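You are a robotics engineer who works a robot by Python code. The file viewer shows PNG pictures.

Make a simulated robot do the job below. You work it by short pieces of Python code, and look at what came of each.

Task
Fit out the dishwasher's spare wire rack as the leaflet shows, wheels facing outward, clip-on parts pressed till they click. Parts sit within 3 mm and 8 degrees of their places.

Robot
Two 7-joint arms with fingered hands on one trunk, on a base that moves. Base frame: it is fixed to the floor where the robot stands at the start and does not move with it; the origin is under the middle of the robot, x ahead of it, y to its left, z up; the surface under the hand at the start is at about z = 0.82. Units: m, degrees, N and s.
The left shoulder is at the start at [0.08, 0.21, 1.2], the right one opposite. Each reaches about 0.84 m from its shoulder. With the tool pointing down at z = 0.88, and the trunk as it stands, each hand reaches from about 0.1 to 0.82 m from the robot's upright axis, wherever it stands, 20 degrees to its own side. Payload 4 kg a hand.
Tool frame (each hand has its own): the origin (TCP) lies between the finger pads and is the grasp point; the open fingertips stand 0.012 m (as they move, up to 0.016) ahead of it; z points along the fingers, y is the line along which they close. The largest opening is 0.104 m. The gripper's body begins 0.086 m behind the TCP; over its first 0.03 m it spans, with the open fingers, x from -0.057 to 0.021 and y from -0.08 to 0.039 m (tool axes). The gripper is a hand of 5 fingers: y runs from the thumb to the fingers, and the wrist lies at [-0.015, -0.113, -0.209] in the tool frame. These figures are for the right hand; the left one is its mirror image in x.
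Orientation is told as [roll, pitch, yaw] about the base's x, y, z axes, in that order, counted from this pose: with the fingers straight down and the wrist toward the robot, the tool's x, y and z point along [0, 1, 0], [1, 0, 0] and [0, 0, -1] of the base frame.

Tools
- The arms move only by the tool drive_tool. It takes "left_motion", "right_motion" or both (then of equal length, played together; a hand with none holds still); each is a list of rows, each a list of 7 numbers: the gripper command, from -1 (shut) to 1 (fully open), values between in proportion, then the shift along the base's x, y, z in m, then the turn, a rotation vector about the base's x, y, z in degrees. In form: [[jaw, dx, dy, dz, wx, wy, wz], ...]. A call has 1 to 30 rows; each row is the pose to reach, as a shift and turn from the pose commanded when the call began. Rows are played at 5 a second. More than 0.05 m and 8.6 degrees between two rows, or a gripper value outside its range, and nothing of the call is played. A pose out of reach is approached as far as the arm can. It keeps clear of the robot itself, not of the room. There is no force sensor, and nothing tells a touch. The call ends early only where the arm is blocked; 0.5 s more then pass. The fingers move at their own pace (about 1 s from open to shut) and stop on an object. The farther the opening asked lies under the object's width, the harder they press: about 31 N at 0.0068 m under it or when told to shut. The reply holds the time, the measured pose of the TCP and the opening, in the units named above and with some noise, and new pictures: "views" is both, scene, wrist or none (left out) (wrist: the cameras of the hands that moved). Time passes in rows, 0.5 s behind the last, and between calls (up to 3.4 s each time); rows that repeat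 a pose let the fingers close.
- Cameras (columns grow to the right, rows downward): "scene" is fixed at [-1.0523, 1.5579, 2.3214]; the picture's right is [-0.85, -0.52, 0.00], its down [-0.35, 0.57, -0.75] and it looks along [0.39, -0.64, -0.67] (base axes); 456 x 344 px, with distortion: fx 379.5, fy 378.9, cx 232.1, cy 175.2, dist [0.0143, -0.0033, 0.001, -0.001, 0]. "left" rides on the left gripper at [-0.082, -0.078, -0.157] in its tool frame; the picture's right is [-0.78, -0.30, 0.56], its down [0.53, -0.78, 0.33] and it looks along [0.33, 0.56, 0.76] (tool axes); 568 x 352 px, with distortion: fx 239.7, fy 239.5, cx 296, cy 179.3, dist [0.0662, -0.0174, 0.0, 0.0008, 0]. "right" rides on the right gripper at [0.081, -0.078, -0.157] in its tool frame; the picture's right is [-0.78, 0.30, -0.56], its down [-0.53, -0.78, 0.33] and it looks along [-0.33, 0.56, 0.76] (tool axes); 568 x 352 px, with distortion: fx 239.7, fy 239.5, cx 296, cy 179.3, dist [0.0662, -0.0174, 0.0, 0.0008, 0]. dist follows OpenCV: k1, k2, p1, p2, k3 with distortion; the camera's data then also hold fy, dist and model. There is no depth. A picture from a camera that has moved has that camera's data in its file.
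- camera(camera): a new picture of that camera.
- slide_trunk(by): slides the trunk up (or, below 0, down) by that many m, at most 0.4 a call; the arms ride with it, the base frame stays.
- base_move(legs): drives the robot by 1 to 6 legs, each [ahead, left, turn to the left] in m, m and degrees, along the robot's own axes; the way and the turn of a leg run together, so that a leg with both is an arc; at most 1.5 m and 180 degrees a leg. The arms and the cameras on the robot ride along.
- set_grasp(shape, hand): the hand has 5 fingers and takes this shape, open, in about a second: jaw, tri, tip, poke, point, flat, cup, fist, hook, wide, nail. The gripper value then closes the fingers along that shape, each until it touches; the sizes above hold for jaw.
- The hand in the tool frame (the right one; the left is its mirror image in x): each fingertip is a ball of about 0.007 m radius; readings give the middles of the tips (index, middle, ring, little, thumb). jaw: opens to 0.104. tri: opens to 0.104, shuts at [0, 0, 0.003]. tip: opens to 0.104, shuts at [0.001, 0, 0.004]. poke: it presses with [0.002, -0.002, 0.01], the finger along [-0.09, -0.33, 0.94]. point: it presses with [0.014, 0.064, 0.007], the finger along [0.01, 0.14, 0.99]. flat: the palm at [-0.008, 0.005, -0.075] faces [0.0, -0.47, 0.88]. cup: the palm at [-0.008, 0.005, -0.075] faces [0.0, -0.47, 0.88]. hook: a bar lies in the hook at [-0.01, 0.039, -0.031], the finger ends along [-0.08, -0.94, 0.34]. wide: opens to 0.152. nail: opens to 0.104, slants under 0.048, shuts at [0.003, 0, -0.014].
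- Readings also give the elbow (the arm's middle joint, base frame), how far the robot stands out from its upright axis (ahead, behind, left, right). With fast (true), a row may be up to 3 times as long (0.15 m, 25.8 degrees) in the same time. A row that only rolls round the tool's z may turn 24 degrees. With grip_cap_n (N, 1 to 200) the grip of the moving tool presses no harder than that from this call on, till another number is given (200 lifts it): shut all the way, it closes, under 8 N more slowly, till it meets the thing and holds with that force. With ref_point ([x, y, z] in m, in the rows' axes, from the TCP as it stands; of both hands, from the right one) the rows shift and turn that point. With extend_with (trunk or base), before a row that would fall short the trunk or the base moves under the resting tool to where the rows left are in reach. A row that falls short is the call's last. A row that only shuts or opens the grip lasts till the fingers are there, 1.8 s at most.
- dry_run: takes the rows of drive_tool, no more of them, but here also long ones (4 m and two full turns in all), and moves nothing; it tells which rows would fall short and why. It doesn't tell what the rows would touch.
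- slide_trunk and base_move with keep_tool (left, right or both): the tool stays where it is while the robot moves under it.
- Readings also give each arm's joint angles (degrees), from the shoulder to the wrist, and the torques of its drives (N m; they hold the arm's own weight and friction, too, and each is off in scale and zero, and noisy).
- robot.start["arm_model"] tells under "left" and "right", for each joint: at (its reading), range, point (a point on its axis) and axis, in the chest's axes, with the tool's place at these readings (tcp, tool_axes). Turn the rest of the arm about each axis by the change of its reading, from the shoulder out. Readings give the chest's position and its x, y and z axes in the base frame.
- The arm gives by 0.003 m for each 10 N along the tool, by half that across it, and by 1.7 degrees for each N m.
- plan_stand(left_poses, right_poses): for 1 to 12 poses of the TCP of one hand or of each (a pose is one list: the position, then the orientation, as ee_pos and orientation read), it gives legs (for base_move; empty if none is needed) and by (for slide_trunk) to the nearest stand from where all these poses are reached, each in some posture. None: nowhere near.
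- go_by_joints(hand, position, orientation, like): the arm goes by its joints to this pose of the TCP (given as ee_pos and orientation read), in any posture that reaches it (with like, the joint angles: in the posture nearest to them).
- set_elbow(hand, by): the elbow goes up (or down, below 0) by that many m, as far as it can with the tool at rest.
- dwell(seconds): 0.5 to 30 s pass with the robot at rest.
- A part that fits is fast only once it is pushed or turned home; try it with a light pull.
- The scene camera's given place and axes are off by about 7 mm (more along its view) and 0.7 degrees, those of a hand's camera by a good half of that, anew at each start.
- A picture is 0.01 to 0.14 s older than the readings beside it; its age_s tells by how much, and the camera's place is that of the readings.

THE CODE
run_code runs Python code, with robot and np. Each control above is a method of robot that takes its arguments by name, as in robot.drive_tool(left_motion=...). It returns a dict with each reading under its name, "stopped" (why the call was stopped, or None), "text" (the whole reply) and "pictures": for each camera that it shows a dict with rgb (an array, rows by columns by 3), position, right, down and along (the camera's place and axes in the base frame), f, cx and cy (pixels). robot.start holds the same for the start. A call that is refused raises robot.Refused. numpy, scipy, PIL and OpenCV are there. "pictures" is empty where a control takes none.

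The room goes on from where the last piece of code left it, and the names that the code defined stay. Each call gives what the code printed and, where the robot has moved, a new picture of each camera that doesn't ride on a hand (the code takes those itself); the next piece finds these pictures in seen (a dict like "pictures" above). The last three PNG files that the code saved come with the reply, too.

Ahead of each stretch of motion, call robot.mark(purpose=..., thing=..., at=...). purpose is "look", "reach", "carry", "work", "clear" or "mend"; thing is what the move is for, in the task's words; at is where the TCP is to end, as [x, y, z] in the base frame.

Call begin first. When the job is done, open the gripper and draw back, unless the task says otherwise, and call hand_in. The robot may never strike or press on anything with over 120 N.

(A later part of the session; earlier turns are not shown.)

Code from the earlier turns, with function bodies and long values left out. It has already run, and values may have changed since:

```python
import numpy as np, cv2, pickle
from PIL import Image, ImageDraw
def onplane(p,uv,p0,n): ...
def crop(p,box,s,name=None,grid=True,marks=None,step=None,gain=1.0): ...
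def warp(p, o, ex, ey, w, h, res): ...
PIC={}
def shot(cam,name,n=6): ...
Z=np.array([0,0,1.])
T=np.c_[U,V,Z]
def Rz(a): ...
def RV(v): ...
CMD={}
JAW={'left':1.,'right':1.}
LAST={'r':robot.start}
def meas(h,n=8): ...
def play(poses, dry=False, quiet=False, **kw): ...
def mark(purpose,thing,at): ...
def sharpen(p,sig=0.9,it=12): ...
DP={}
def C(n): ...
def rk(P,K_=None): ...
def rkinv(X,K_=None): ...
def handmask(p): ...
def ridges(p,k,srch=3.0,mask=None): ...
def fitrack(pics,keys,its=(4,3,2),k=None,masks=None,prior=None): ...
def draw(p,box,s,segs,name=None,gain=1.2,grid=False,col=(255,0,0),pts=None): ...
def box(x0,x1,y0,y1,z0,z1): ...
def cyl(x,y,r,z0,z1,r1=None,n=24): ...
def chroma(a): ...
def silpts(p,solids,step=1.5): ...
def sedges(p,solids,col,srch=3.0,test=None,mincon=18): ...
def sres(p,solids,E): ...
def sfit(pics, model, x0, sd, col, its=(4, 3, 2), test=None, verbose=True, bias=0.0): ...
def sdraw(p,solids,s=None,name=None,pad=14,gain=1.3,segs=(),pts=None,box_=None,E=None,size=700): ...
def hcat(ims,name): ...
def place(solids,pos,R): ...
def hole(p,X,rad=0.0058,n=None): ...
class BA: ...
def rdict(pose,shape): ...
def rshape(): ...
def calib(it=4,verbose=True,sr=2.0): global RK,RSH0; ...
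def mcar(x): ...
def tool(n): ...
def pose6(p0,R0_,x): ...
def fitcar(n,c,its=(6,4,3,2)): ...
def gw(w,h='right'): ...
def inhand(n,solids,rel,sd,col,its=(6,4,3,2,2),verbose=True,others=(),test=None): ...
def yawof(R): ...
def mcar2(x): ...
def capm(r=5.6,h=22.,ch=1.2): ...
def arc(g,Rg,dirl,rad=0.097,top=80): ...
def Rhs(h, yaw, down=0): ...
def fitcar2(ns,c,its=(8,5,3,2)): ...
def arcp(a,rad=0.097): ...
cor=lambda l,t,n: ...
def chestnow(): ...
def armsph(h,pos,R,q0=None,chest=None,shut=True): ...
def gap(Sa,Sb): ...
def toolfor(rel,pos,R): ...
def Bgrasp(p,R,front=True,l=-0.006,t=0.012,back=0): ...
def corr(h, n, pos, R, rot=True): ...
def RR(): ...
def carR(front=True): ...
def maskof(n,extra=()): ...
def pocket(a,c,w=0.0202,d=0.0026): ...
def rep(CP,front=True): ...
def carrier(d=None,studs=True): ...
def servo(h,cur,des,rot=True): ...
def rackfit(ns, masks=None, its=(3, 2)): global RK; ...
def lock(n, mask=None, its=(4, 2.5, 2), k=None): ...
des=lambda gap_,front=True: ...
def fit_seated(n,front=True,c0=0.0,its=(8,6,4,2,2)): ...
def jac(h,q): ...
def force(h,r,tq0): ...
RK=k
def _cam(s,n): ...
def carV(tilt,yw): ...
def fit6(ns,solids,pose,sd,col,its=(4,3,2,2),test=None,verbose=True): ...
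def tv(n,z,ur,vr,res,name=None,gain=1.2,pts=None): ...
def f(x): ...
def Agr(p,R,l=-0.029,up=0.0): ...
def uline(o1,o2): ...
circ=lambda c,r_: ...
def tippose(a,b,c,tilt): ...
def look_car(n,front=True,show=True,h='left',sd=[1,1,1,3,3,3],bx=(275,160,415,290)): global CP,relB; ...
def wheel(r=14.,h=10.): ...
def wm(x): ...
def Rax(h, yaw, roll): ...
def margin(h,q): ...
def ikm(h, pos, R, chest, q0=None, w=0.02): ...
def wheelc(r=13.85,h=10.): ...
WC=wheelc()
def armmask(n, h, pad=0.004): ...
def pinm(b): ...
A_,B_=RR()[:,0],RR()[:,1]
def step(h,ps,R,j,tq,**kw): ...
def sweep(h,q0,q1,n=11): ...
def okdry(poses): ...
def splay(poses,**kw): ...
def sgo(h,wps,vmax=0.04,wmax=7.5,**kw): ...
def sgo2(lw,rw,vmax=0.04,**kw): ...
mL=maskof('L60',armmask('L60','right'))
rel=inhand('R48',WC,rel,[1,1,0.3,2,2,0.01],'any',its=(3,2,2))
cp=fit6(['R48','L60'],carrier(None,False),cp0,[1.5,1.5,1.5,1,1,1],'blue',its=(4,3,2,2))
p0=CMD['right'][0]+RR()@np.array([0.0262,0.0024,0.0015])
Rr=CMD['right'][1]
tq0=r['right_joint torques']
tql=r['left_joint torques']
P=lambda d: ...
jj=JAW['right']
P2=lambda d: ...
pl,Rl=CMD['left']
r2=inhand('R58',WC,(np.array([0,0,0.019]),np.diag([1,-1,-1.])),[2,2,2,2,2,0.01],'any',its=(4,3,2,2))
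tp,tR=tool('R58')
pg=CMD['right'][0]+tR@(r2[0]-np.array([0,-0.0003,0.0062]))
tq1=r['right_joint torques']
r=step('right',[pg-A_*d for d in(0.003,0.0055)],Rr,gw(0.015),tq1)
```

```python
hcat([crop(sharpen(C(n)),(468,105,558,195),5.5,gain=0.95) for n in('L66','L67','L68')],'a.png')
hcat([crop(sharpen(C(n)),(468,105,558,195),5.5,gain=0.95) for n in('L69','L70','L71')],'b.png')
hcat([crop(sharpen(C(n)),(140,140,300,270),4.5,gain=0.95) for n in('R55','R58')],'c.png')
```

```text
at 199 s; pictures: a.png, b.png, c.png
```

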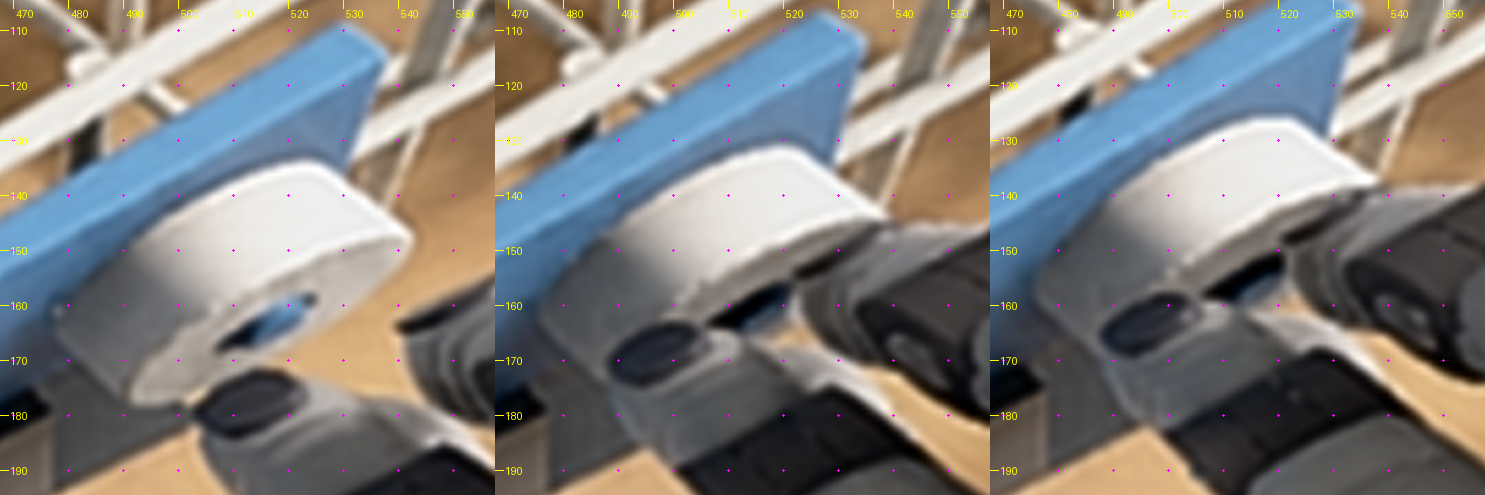

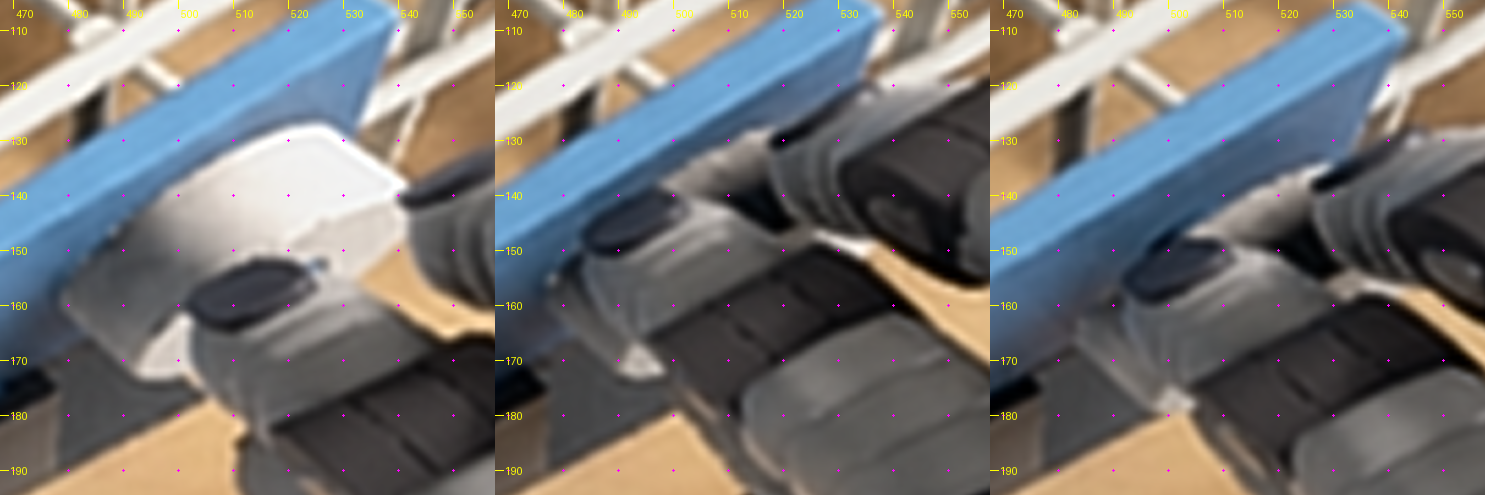

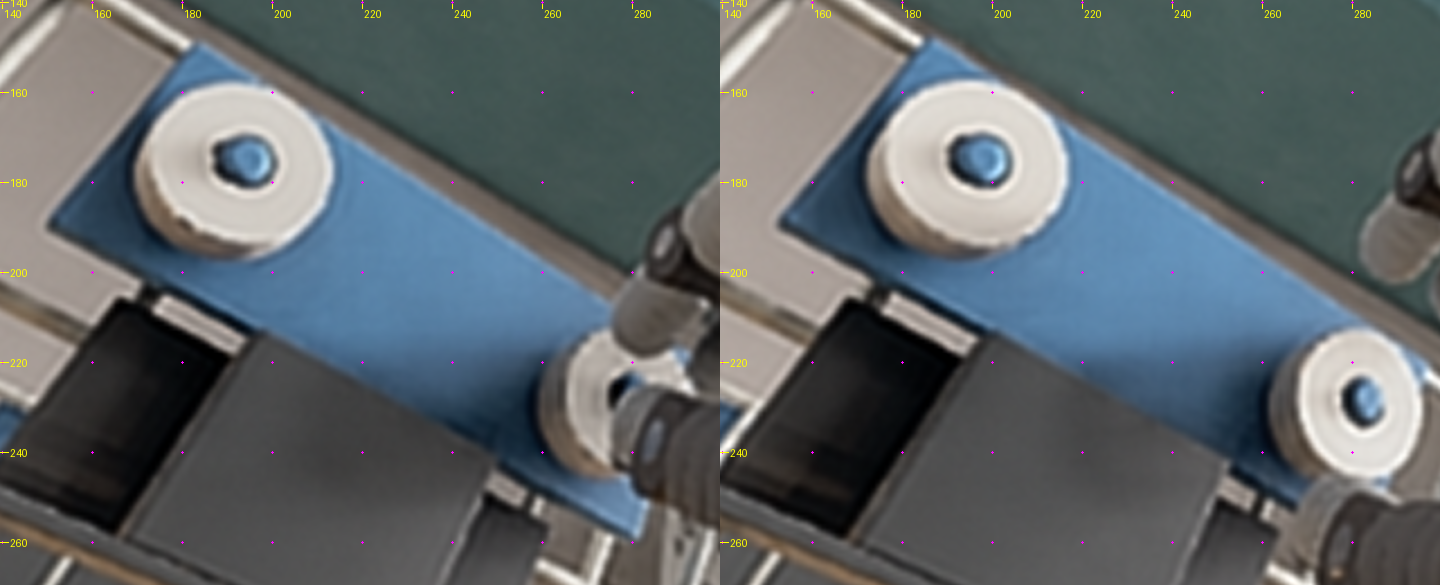

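```python
def carfit(n,sd=[2,2,3,1.5,2,2]):
    return fit6([n],carrier(None,False)[:1],cp,sd,'blue',its=(6,4,3,2),verbose=False,test=lambda p,q,ci,co:co.sum()<520 or abs(co[0]-co[2])>25 or True)
ims=[]
for n in ['L66','L69','L60']:
    if n not in DP: lock(n,maskof(n,armmask(n,'right')) if n!='L60' else mL)
    c_=carfit(n);print(n,'carrier',(rkinv(c_[0])*1e3).round(1),(RR().T@c_[1][:,2]).round(3))
    S=[]
    for b in(-40,40):
        if n=='L60' and b==40: continue
        w0=(c_[0]+c_[1]@np.array([b,0,8.5])*1e-3,c_[1])
        w=fit6([n],WC,w0,[0.7,0.7,2,2,2,0.01],'any',its=(4,3,2),verbose=False);print('  wheel',b,(c_[1].T@(w[0]-c_[0])*1e3).round(2),(c_[1].T@w[1][:,2]).round(3));S+=place(WC,*w)
    ims.append(sdraw(sharpen(C(n)),place(carrier(None,False)[:1],*c_)+S,box_=(350,95,560,250),size=760,gain=1))
hcat(ims[:2],'a.png')
hcat([crop(sharpen(C('L66')),(365,195,425,245),12,gain=0.9),crop(sharpen(C('L58')),(420,183,485,233),12,gain=0.9)],'b.png')
```

```text
lock L66 545 med 0.12 [-2.1 -0.1 -1.5] [ 0.05 -0.19 -0.85]
L66 carrier [-185.8    1.    88.6] [-0.995 -0.03   0.099]
  wheel -40 [-39.62  -0.09   6.79] [-0.025 -0.085  0.996]
  wheel 40 [39.72  1.11  8.38] [-0.031 -0.074  0.997]
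lock L69 471 med 0.33 [ 1.7 -2.8 -0.8] [ 0.29 -0.18 -1.34]
L69 carrier [-185.7   -1.2   87.8] [-0.995 -0.042  0.091]
  wheel -40 [-3.947e+01  3.000e-02  6.960e+00] [-0.023 -0.077  0.997]
  wheel 40 [39.62  1.25  8.26] [-0.024 -0.063  0.998]
L60 carrier [-184.6    0.2   88.3] [-1.    -0.024 -0.005]
  wheel -40 [-39.96   0.49   8.72] [0.002 0.016 1.   ]
at 199 s; pictures: a.png, b.png
```

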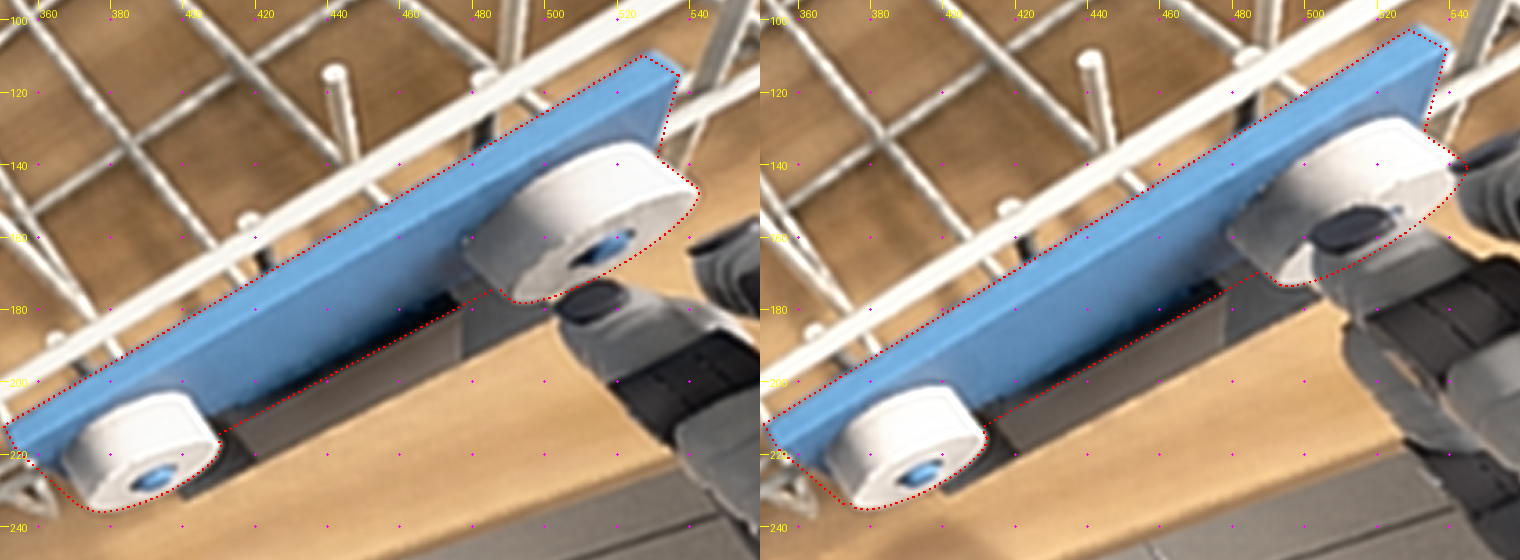

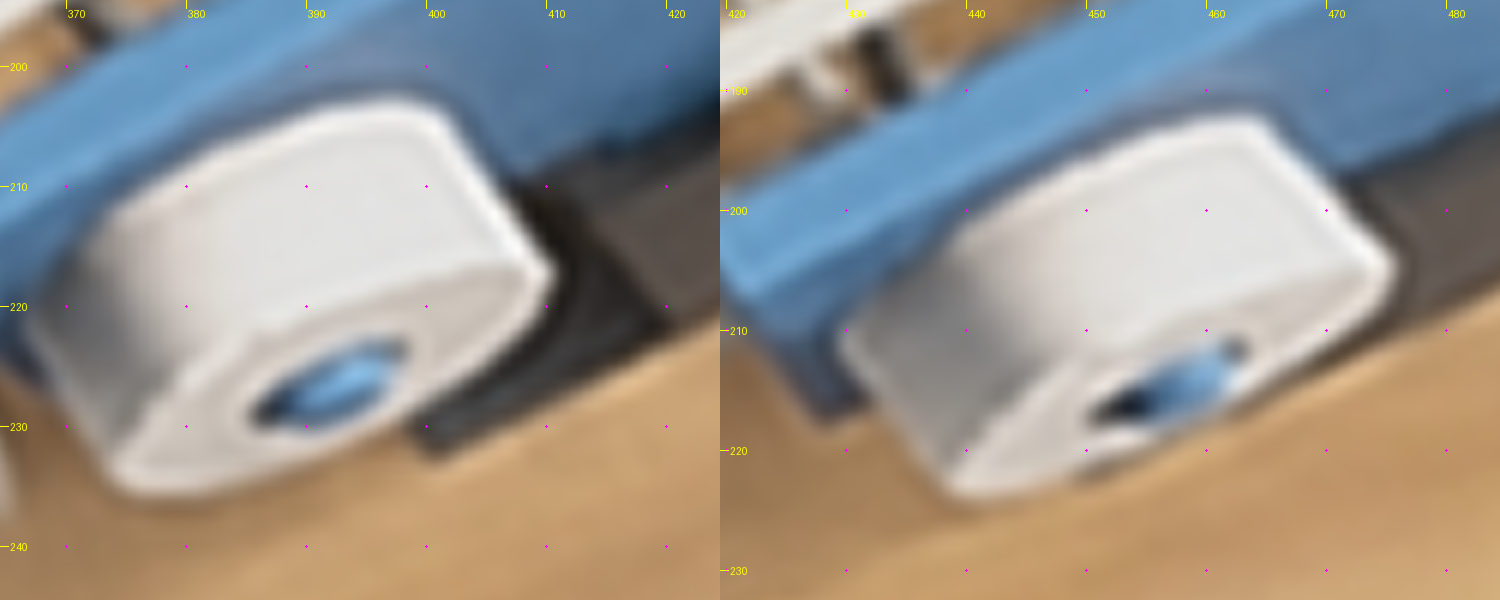

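```python
r=LAST['r'];print('left force',force('left',r,tql),rkinv(meas('left',6)[0])*1e3,rkinv(CMD['left'][0])*1e3)
mark('mend','wheel',pg-A_*0.04)
pl2,Rl=CMD['left']
j=gw(0.015)
r=play({'right':[(pg-A_*d,Rr,j) for d in(0.012,0.026,0.040)],'left':[(pl2+A_*d,Rl,-1.) for d in(0.002,0.004)]},quiet=True,grip_cap_n=14)
print('left force',force('left',r,tql),rkinv(meas('left',6)[0])*1e3)
shot('right','R61');shot('left','L72')
mL=maskof('L72',armmask('L72','right'));mR=maskof('R61',armmask('R61','left'))
DP['R61']=DP['R48'].copy();DP['L72']=DP['L60'].copy()
k=fitrack([C('L72')],['u','v','yaw'],(5,3,2),RK,[mL]);k2=fitrack([C('R61')],['u','v','yaw'],(5,3,2),RK,[mR])
crop(PIC['R61'],(0,0,568,352),2,'a.png',grid=False)
crop(PIC['L72'],(0,0,568,352),2,'b.png',grid=False)
```

```text
left force [ 2.  -2.3 -9.1] [-176.30830509  100.99425909  108.10189969] [-177.08057338   99.73583505  113.89972368]
left force [-7.3  0.  -5.1] [-174.63097653   99.64319443  110.54695923]
n [552] med 0.298 {'u': 0.6788, 'v': 0.3087, 'yaw': 6.0493}
n [189] med 0.45 {'u': 0.6754, 'v': 0.3068, 'yaw': 5.834}
at 200 s; pictures: scene, a.png, b.png
```

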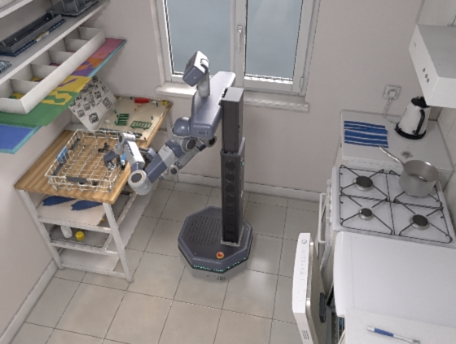

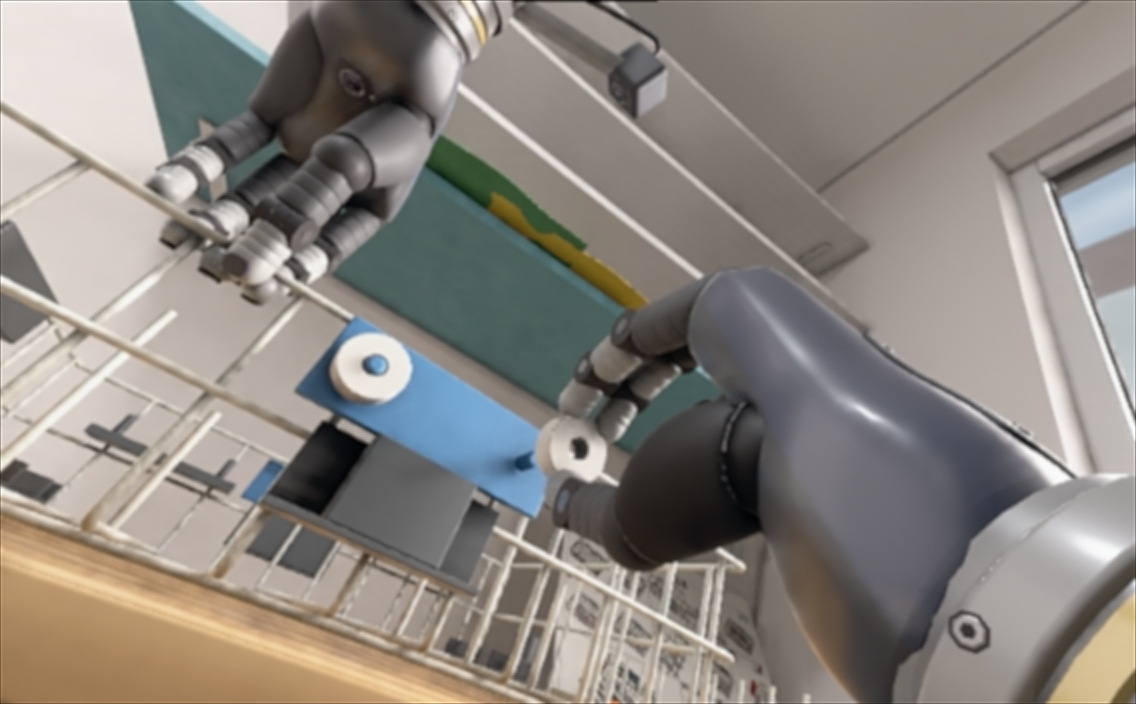

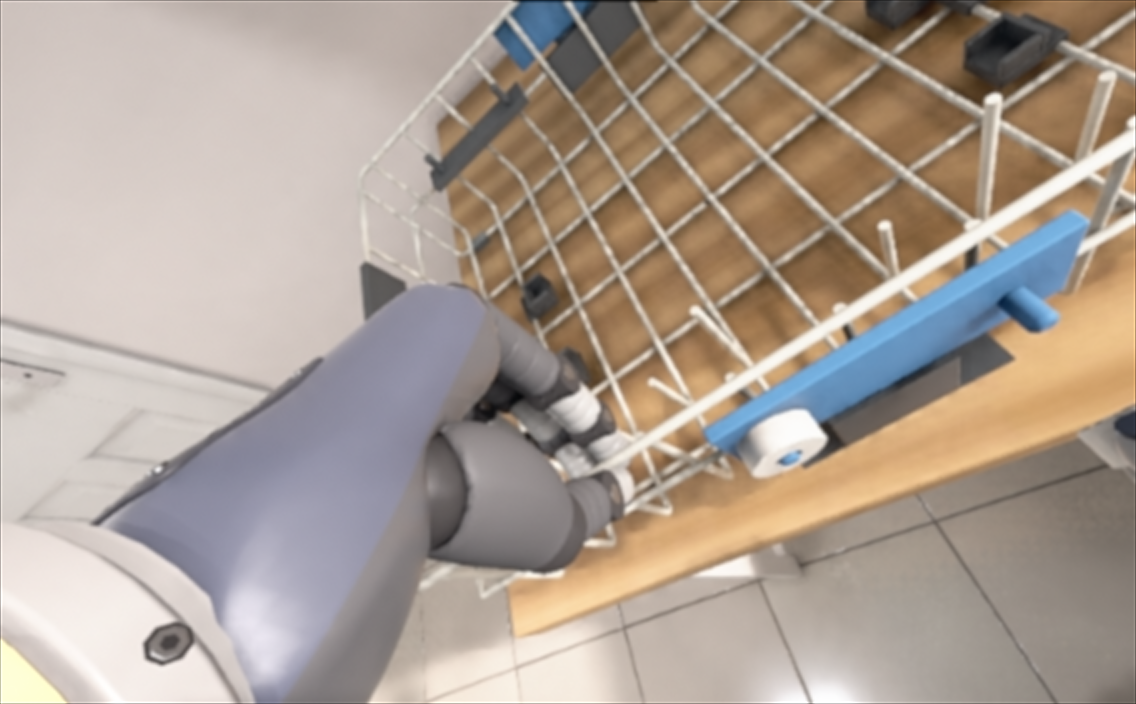

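```python
pl2,Rl=CMD['left'];mark('work','rack',pl2-Z*0.007)
r=play({'left':[(pl2-A_*0.001-Z*0.004,Rl,-1.),(pl2-A_*0.002-Z*0.007,Rl,-1.)]},quiet=True,grip_cap_n=20)
print('left force',force('left',r,tql),rkinv(meas('left',6)[0])*1e3)
shot('right','R62');shot('left','L73')
mL=maskof('L73',armmask('L73','right'));mR=maskof('R62',armmask('R62','left'))
DP['R62']=DP['R48'].copy();DP['L73']=DP['L60'].copy()
k=fitrack([C('L73')],['u','v','yaw'],(5,3,2),k,[mL]);k2=fitrack([C('R62')],['u','v','yaw'],(5,3,2),k,[mR])
RK.update(u=k['u'],v=k['v'],yaw=k['yaw']);A_,B_=RR()[:,0],RR()[:,1]
lock('L73',mL);lock('R62',mR)
rel=inhand('R62',WC,(np.array([0,0,0.0062]),rel[1]),[1.5,1.5,1,3,3,0.01],'any',its=(3,2,2));wp=LAST['pose'];print((rel[0]*1e3).round(1),rel[1][:,2].round(3))
print('wheel',rkinv(wp[0])*1e3,RR().T@wp[1][:,2])
h=hole(C('R62'),wp[0]+wp[1][:,2]*0.005,0.0065,wp[1][:,2]);print(h,rkinv(onplane(C('R62'),h,wp[0]+wp[1][:,2]*0.005,wp[1][:,2]))*1e3)
cp0=(rk([-0.1847,0,0.0893]),carR(True))
cp=fit6(['R62','L73'],carrier(None,False),cp0,[1.5,1.5,1.5,1,1,1],'blue',its=(4,3,2,2))
print(rkinv(cp[0])*1e3,(RR().T@cp[1]).round(3))
pt=rk([-0.200,-0.0395,0.0887])
hcat([sdraw(sharpen(C('R62')),place(WC,*wp),box_=(245,200,310,250),s=12,pts=[pt],gain=1),draw(sharpen(C('L73')),(490,130,545,180),12,[],pts=[pt],grid=True)],'a.png')
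```

```text
left force [-7.   1.  -3.4] [-175.10868382   99.95593612  103.58253849]
n [527] med 0.088 {'u': 0.678, 'v': 0.3081, 'yaw': 5.7705}
n [168] med 0.567 {'u': 0.6786, 'v': 0.3079, 'yaw': 5.6109}
lock L73 527 med 0.08 [-0.3 -0.9  0.2] [ 0.01 -0.14 -0.1 ]
lock R62 172 med 0.14 [ 0.9 -1.5 -1.5] [-0.09  0.15  0.15]
n [62] med 0.22 x [ 0.71  0.69 -0.29  1.25 -3.15  0.  ] sd [0.36 0.38 0.75 2.04 1.63 0.01]
[ 0.7 -0.7  6.5] [-0.051  0.045 -0.998]
wheel [-235.66482383  -36.64467415   87.36591194] [-0.99856928 -0.01992926  0.04962074]
(np.float64(289.7724890843023), np.float64(223.40643748847833)) [-240.63465765  -37.09178622   87.93756807]
n [162, 237] med 0.19 x [-2.11 -0.19  0.52  0.75 -0.39  0.86] sd [0.07 0.06 0.04 0.11 0.06 0.09]
[-185.22221372    2.10966991   89.10873709] [[-0.007 -0.013 -1.   ]
 [-1.     0.015  0.007]
 [ 0.015  1.    -0.013]]
at 201 s; pictures: scene, a.png
```

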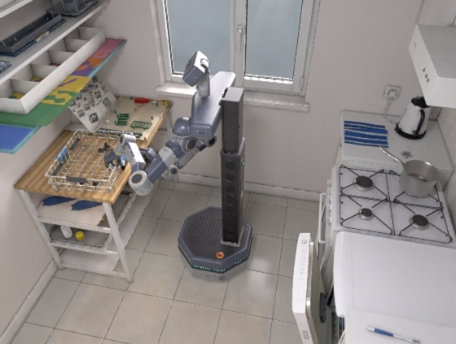

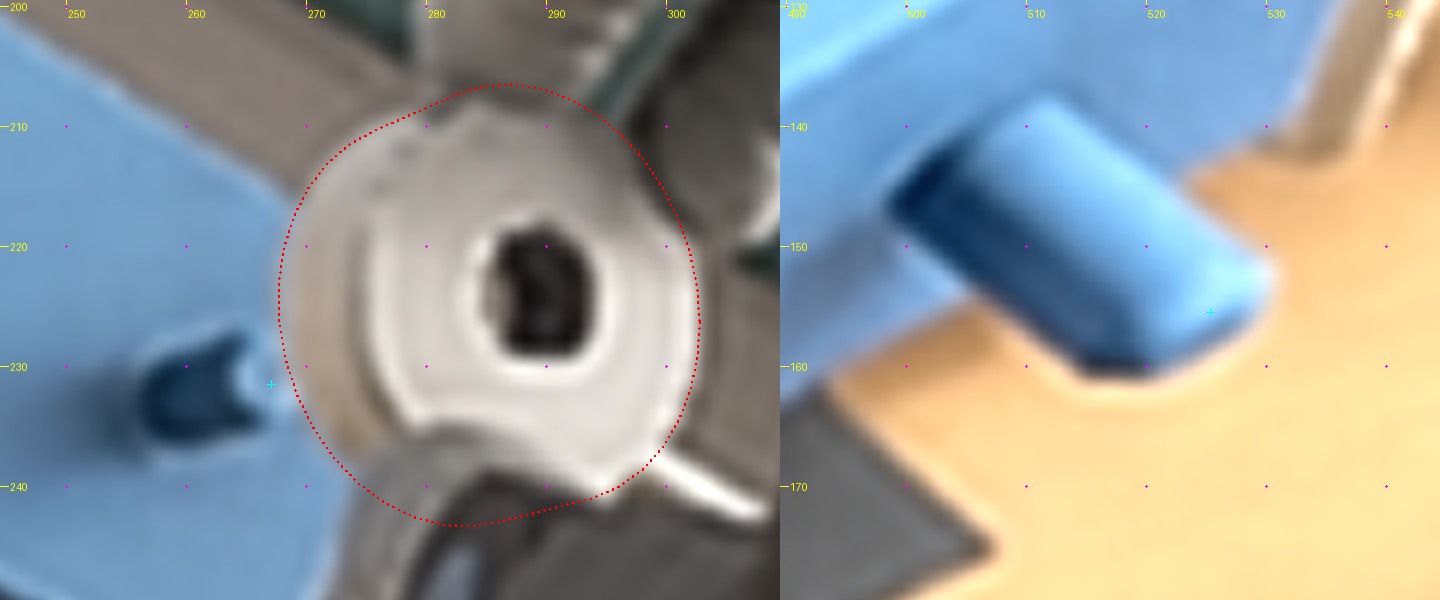

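```python
Rr=CMD['right'][1];j=JAW['right']
# d = wheel's front face distance travelled past the plate face (0 = seat)
ps=CMD['right'][0]+RR()@np.array([(-0.1883-0.005)-rkinv(wp[0])[0],-0.0023,0.001]);mark('work','wheel',ps)
r=step('right',[ps+A_*d for d in(-0.034,-0.024,-0.017)],Rr,j,tq0);tq0=r['right_joint torques'];tql=r['left_joint torques']
r=step('right',[ps+A_*d for d in(-0.013,-0.009,-0.006,-0.004)],Rr,j,tq0);shot('right','R63');shot('left','L74')
r=step('right',[ps+A_*d for d in(-0.002,0.0)],Rr,j,tq0);shot('right','R64');shot('left','L75')
r=step('right',[ps+A_*d for d in(0.002,0.004)],Rr,j,tq0);shot('right','R65');shot('left','L76')
hcat([crop(sharpen(C(n)),(250,190,325,260),6.5) for n in('R63','R64','R65')],'a.png')
hcat([crop(sharpen(C(n)),(478,95,568,185),5.5,gain=0.95) for n in('L74','L75','L76')],'b.png')
```

```text
cmd [-215.6  -36.1   90.2] act [-215.6  -38.3   89.2] F [0.  0.4 0.2] w 0.0213 0.0 None
cmd [-202.6  -36.1   90.2] act [-204.5  -38.5   89.4] F [-5.6 -1.   0.1] w 0.0184 0.0 None
cmd [-198.6  -36.1   90.2] act [-202.4  -37.    90.2] F [-8.6 -2.3  0.9] w 0.0174 0.0 None
cmd [-194.6  -36.1   90.2] act [-198.5  -36.7   88.8] F [-11.1  -2.6   1.1] w 0.017 0.0 None
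at 205 s; pictures: scene, a.png, b.png
```

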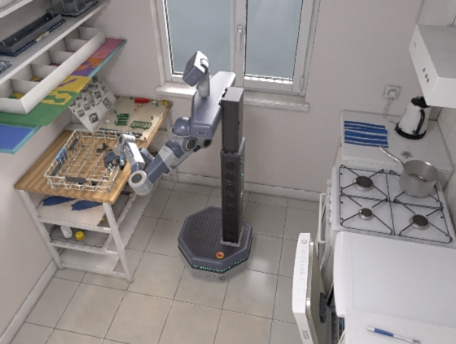

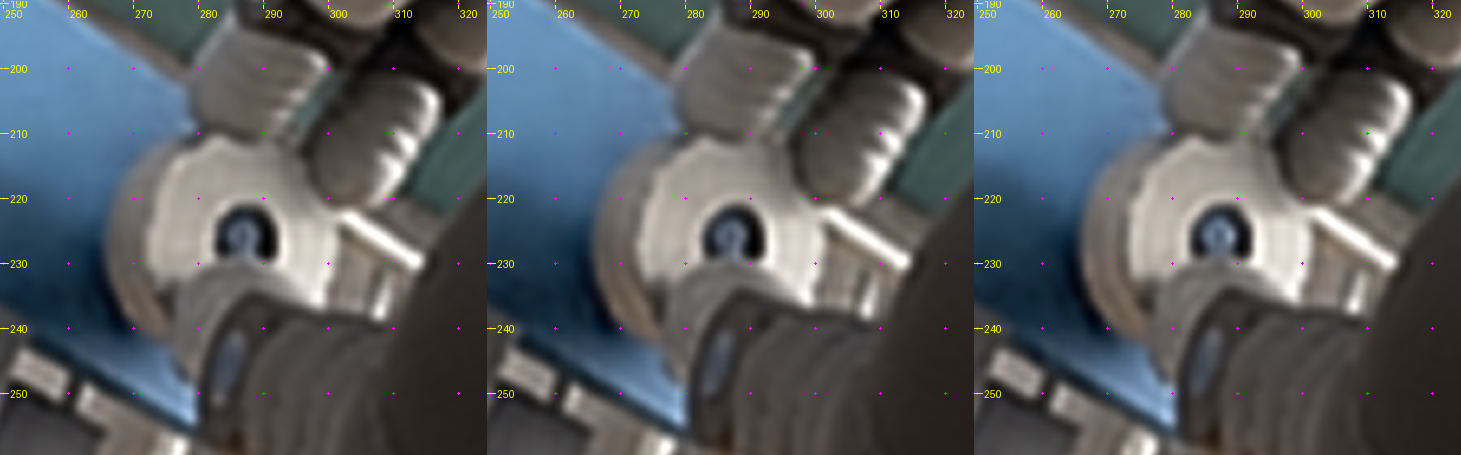

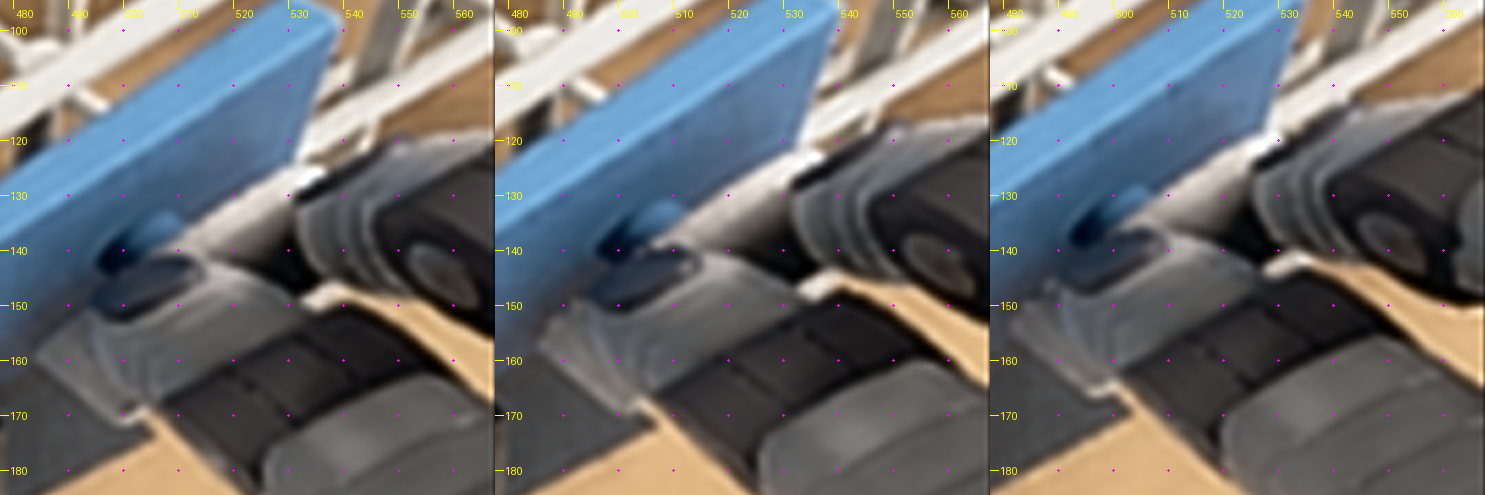

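```python
mark('mend','wheel',ps-A_*0.016)
seq=[(ps-A_*0.003,j),(ps-A_*0.006,gw(0.026)),(ps-A_*0.008,gw(0.034)),(ps-A_*0.017,gw(0.034))]
r=play({'right':[(p,Rr,jj) for p,jj in seq]},quiet=True)
print(force('left',r,tql))
shot('right','R66');shot('left','L77')
hcat([crop(sharpen(C('R66')),(140,130,320,280),5),crop(sharpen(C('L77')),(468,90,568,190),6)],'a.png')
k=fitrack([C('L77')],['u','v','yaw'],(5,3,2),RK,[maskof('L77',armmask('L77','right'))])
hcat([crop(sharpen(C('R66')),(175,150,225,200),14,gain=0.9),crop(sharpen(C('R66')),(255,205,305,255),14,gain=0.9)],'b.png')
```

```text
[ 7.2 -2.  -3.2]
n [526] med 0.107 {'u': 0.682, 'v': 0.3119, 'yaw': 6.8673}
at 207 s; pictures: scene, a.png, b.png
```

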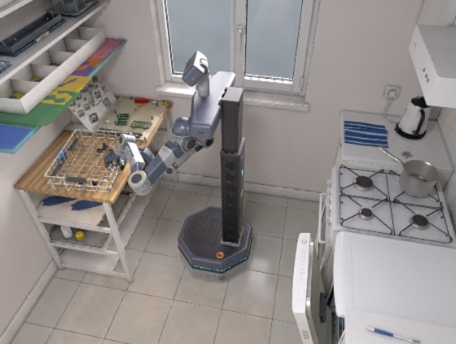

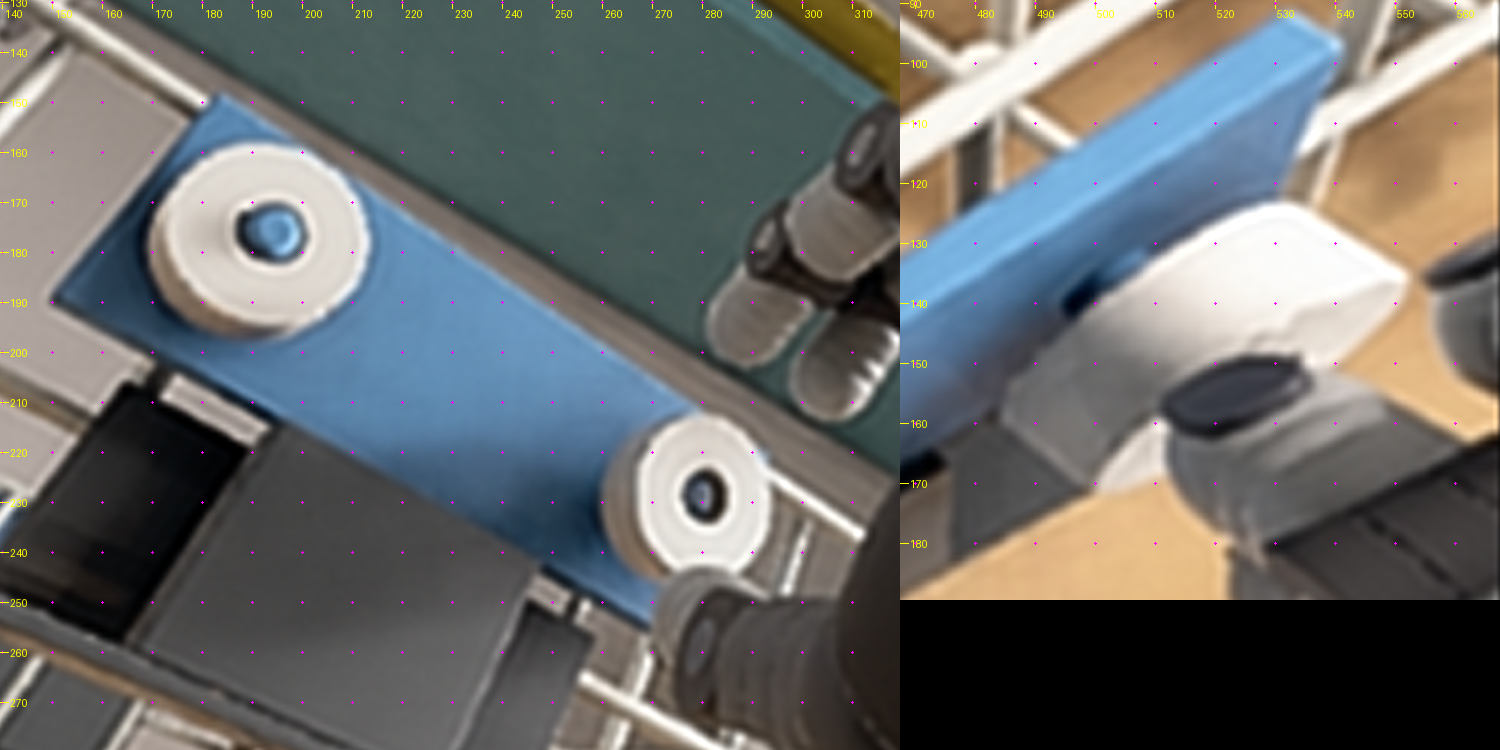

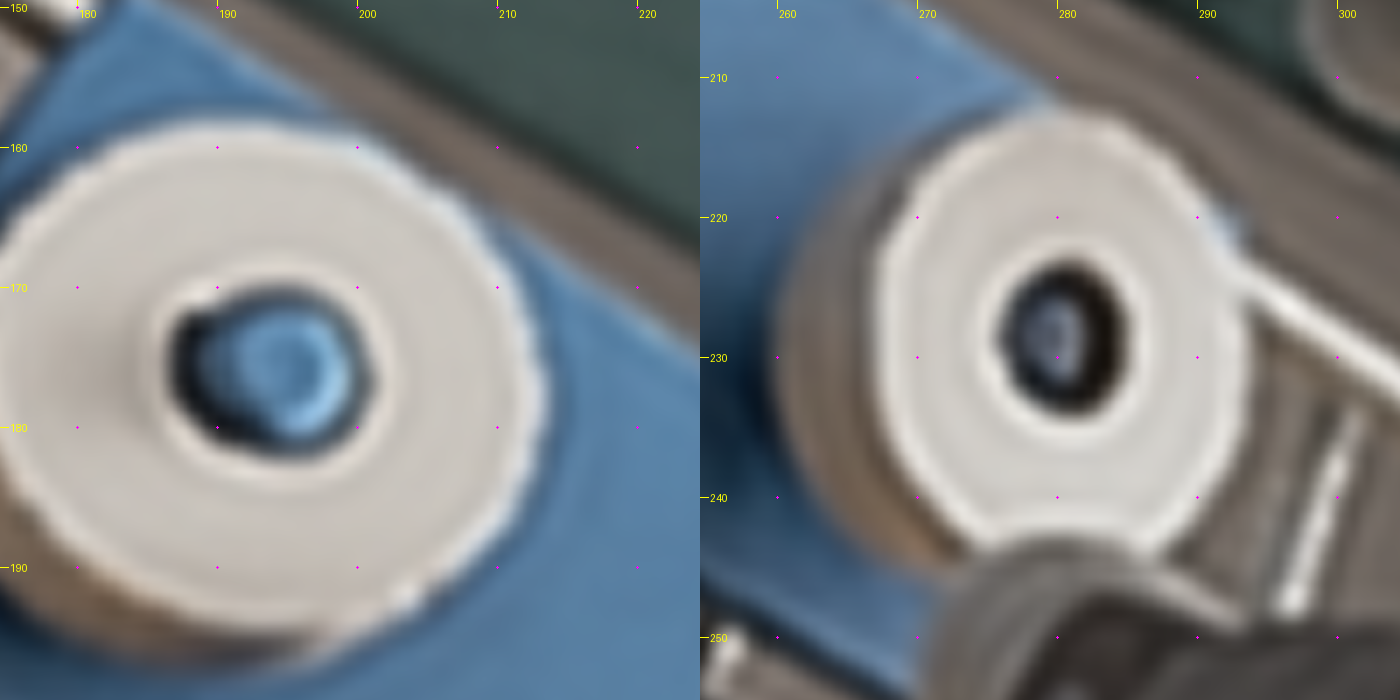

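```python
RK.update(u=k['u'],v=k['v'],yaw=k['yaw']);A_,B_=RR()[:,0],RR()[:,1]
DP['R66']=DP['R62'].copy();lock('R66',maskof('R66',armmask('R66','left')))
r2=inhand('R66',WC,(np.array([0,0,0.019]),np.diag([1,-1,-1.])),[2,2,2,8,8,0.01],'any',its=(4,3,2,2));print(r2[0]*1e3,rkinv(LAST['pose'][0])*1e3,RR().T@LAST['pose'][1][:,2])
cp0=(rk([-0.1847,0,0.0893]),carR(True))
cp=fit6(['R66'],carrier(None,False),cp0,[1.5,1.5,.5,1,1,1],'blue',its=(4,3,2,2));print(rkinv(cp[0])*1e3)
tp,tR=tool('R66');print('tool',rkinv(tp)*1e3,'pin in tool',tR.T@(cp[0]+cp[1]@np.array([0.040,-0.0005,0.013])-tp)*1e3)
```

```text
lock R66 178 med 0.24 [-1.9 -0.5 -1.9] [0.14 0.05 0.18]
n [63] med 0.13 x [-0.08  1.68 -1.51 -5.98 -3.33  0.  ] sd [0.41 0.42 0.97 2.77 3.23 0.01]
[-0.08271087 -1.6791373  20.5069267 ] [-201.51153429  -37.19837888   84.82978881] [-0.99484292 -0.00947798 -0.10098377]
n [150] med 0.27 x [-2.18 -1.61  1.13  2.98  1.57  1.16] sd [0.09 0.2  0.44 0.82 0.66 0.26]
[-185.83042662    2.18419185   87.68598414]
tool [-221.98437972  -36.11145824   86.57380405] pin in tool [-0.86557508  0.85254806 24.34513121]
at 207 s; pictures: none, as the robot has not moved
```

```python
pc=CMD['right'][0]+tR@np.array([-0.0005,-0.0003,0]);Rr=RV(Z*1.5)@CMD['right'][1];mark('work','wheel',pc+A_*0.012)
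jj=gw(0.003)
r=play({'right':[(pc-A_*0.003,Rr,gw(0.02)),(pc-A_*0.003,Rr,jj),(pc-A_*0.003,Rr,jj)]},quiet=True);tq0=r['right_joint torques'];tql=r['left_joint torques']
r=step('right',[pc+A_*d for d in(0.0,0.003,0.006,0.009,0.011)],Rr,jj,tq0);shot('right','R67');shot('left','L78')
r=step('right',[pc+A_*d for d in(0.013,0.015)],Rr,jj,tq0);shot('right','R68');shot('left','L79')
hcat([crop(sharpen(C(n)),(250,190,325,260),6.5) for n in('R67','R68')],'a.png')
hcat([crop(sharpen(C(n)),(478,90,568,180),6,gain=0.95) for n in('L78','L79')],'b.png')
```

```text
cmd [-209.7  -35.8   89.9] act [-210.5  -35.9   88.6] F [-2.  -0.7 -0.8] w 0.0018 0.0 None
cmd [-205.7  -35.8   89.9] act [-207.8  -36.2   89.9] F [-6.9 -0.7 -1.3] w 0.0018 0.0 None
at 211 s; pictures: scene, a.png, b.png
```

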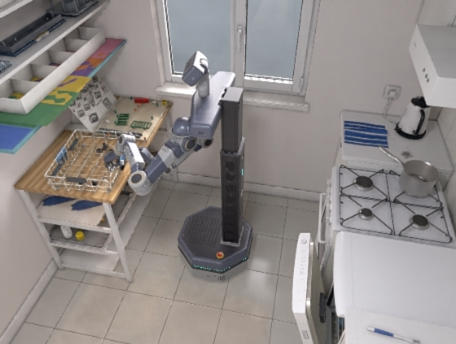

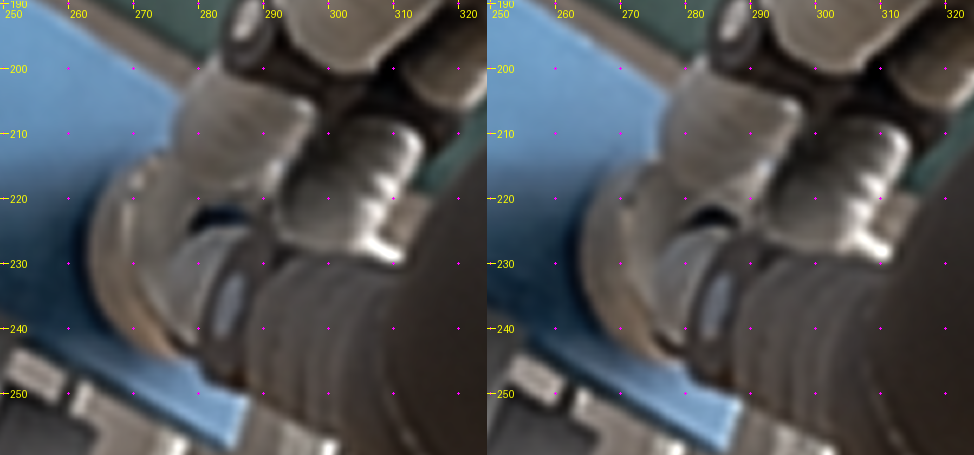

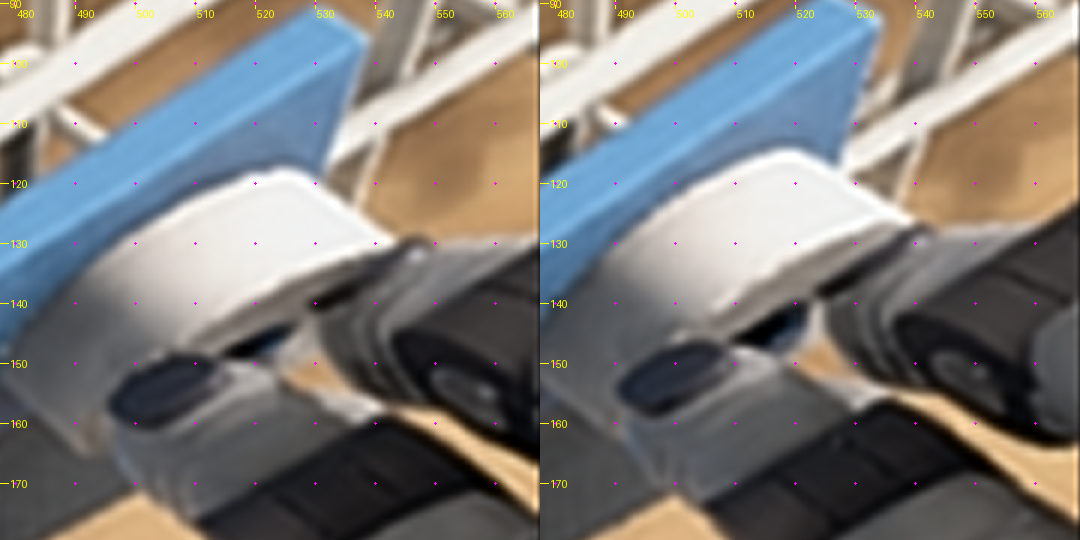

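```python
r=step('right',[pc+A_*d for d in(0.018,0.021)],Rr,jj,tq0);shot('right','R69');shot('left','L80');print(force('left',r,tql))
r=play({'right':[(pc+A_*d,Rr,jj) for d in(0.015,0.008)]+[(pc+A_*0.006,Rr,gw(0.02)),(pc+A_*0.006,Rr,gw(0.036))]},quiet=True)
shot('right','R70');shot('left','L81')
hcat([crop(sharpen(C('R58')),(258,205,303,255),14,gain=0.9),crop(sharpen(C('R70')),(258,205,303,255),14,gain=0.9)],'a.png')
hcat([crop(sharpen(C(n)),(468,85,568,180),5,gain=0.95) for n in('L79','L80','L81')],'b.png')
```

```text
cmd [-199.7  -35.8   89.9] act [-206.8  -36.4   90.6] F [-13.8  -0.8  -0.9] w 0.003 0.0 None
[ 4.9 -0.5 -0.3]
at 213 s; pictures: scene, a.png, b.png
```

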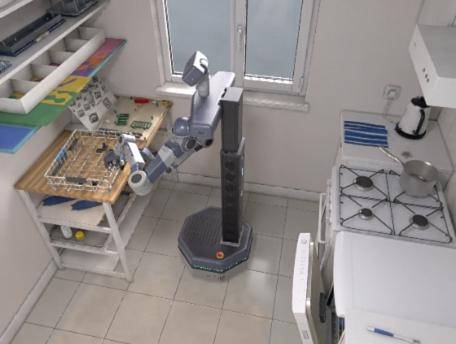

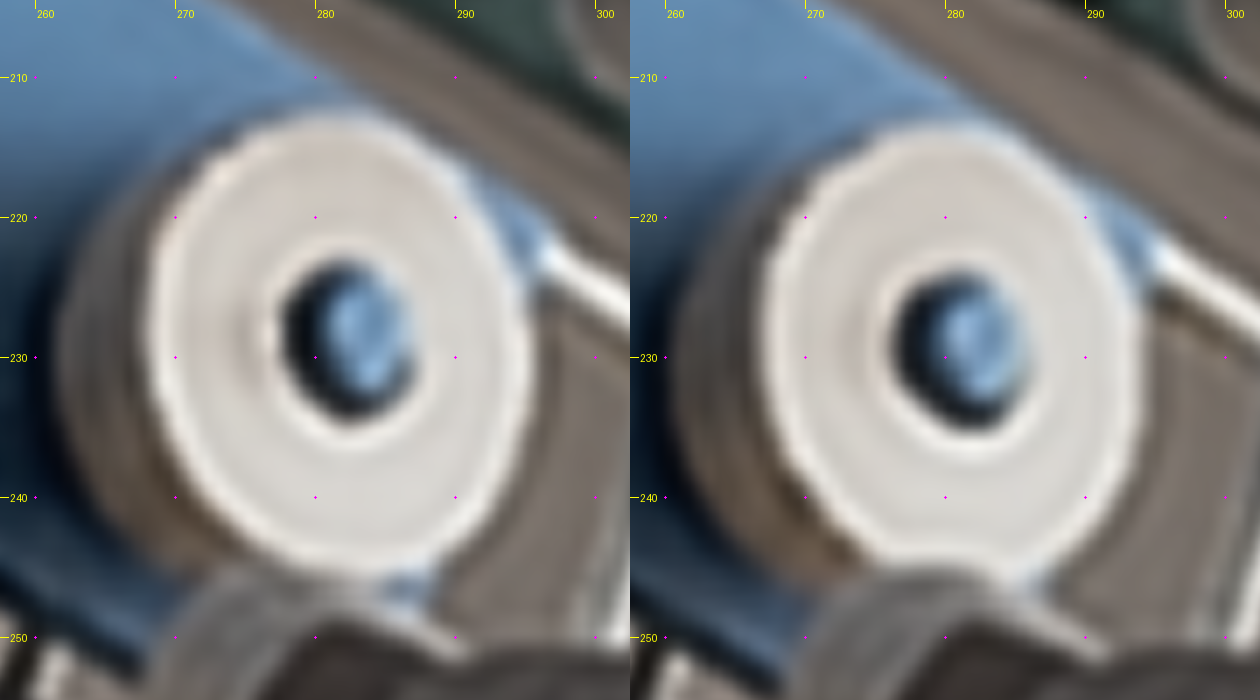

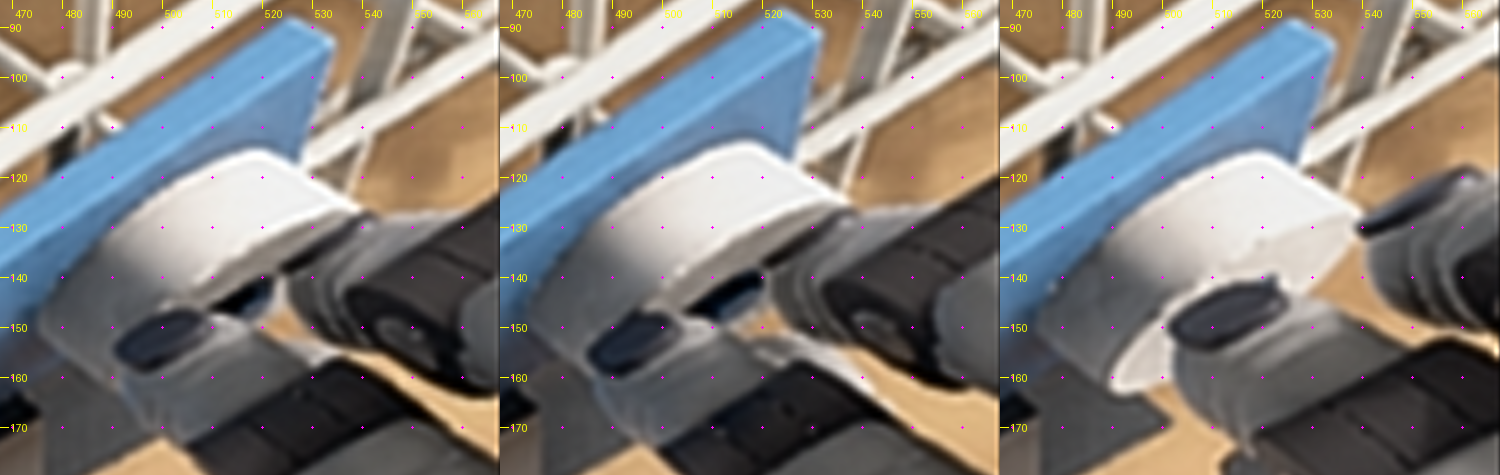

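```python
def rackfor(n,k0=None):
    DP[n]=DP['L60'].copy() if PIC[n]['cam']=='left' else DP['R48'].copy()
    import io,contextlib
    with contextlib.redirect_stdout(io.StringIO()):
        m=maskof(n);m[90:,380:]=1
        best=None
        for kk in ([k0] if k0 else [dict(RK,u=0.677,v=0.305,yaw=3.85),dict(RK,u=0.678,v=0.308,yaw=5.5),RK]):
            k=fitrack([C(n)],['u','v','yaw'],(5,3,2),kk,[m]);r=ridges(C(n),k,1.0,m)
            if best is None or len(r)>best[0]: best=(len(r),k)
        lock(n,m,k=best[1])
    return best[1]
ims=[];RKS={}
for n in ['L49','L54','L56','L57','L58','L59','L60','L62','L63','L65','L66','L68','L69','L72','L73','L77','L80','L81']:
    k=RKS[n]=rackfor(n);p=C(n)
    a=warp(p,rk([-0.165,0.07,0.1085],k),-(T@Rz(k['yaw']))[:,1],-(T@Rz(k['yaw']))[:,0],0.14,0.035,0.0002)
    im=Image.fromarray(a);d=ImageDraw.Draw(im)
    d.rectangle([(70-57.3)/0.2,(182.3-165)/0.2,(70+57.3)/0.2,(188.2-165)/0.2],outline=(255,0,0));d.text((3,3),n+' yaw %.2f'%k['yaw'],fill=(255,0,0));ims.append(im)
o=Image.new('RGB',(1400,175*9))
for i,m in enumerate(ims): o.paste(m,(700*(i//9),175*(i%9)))
o.save('a.png')
```

```text
at 213 s; pictures: a.png
```

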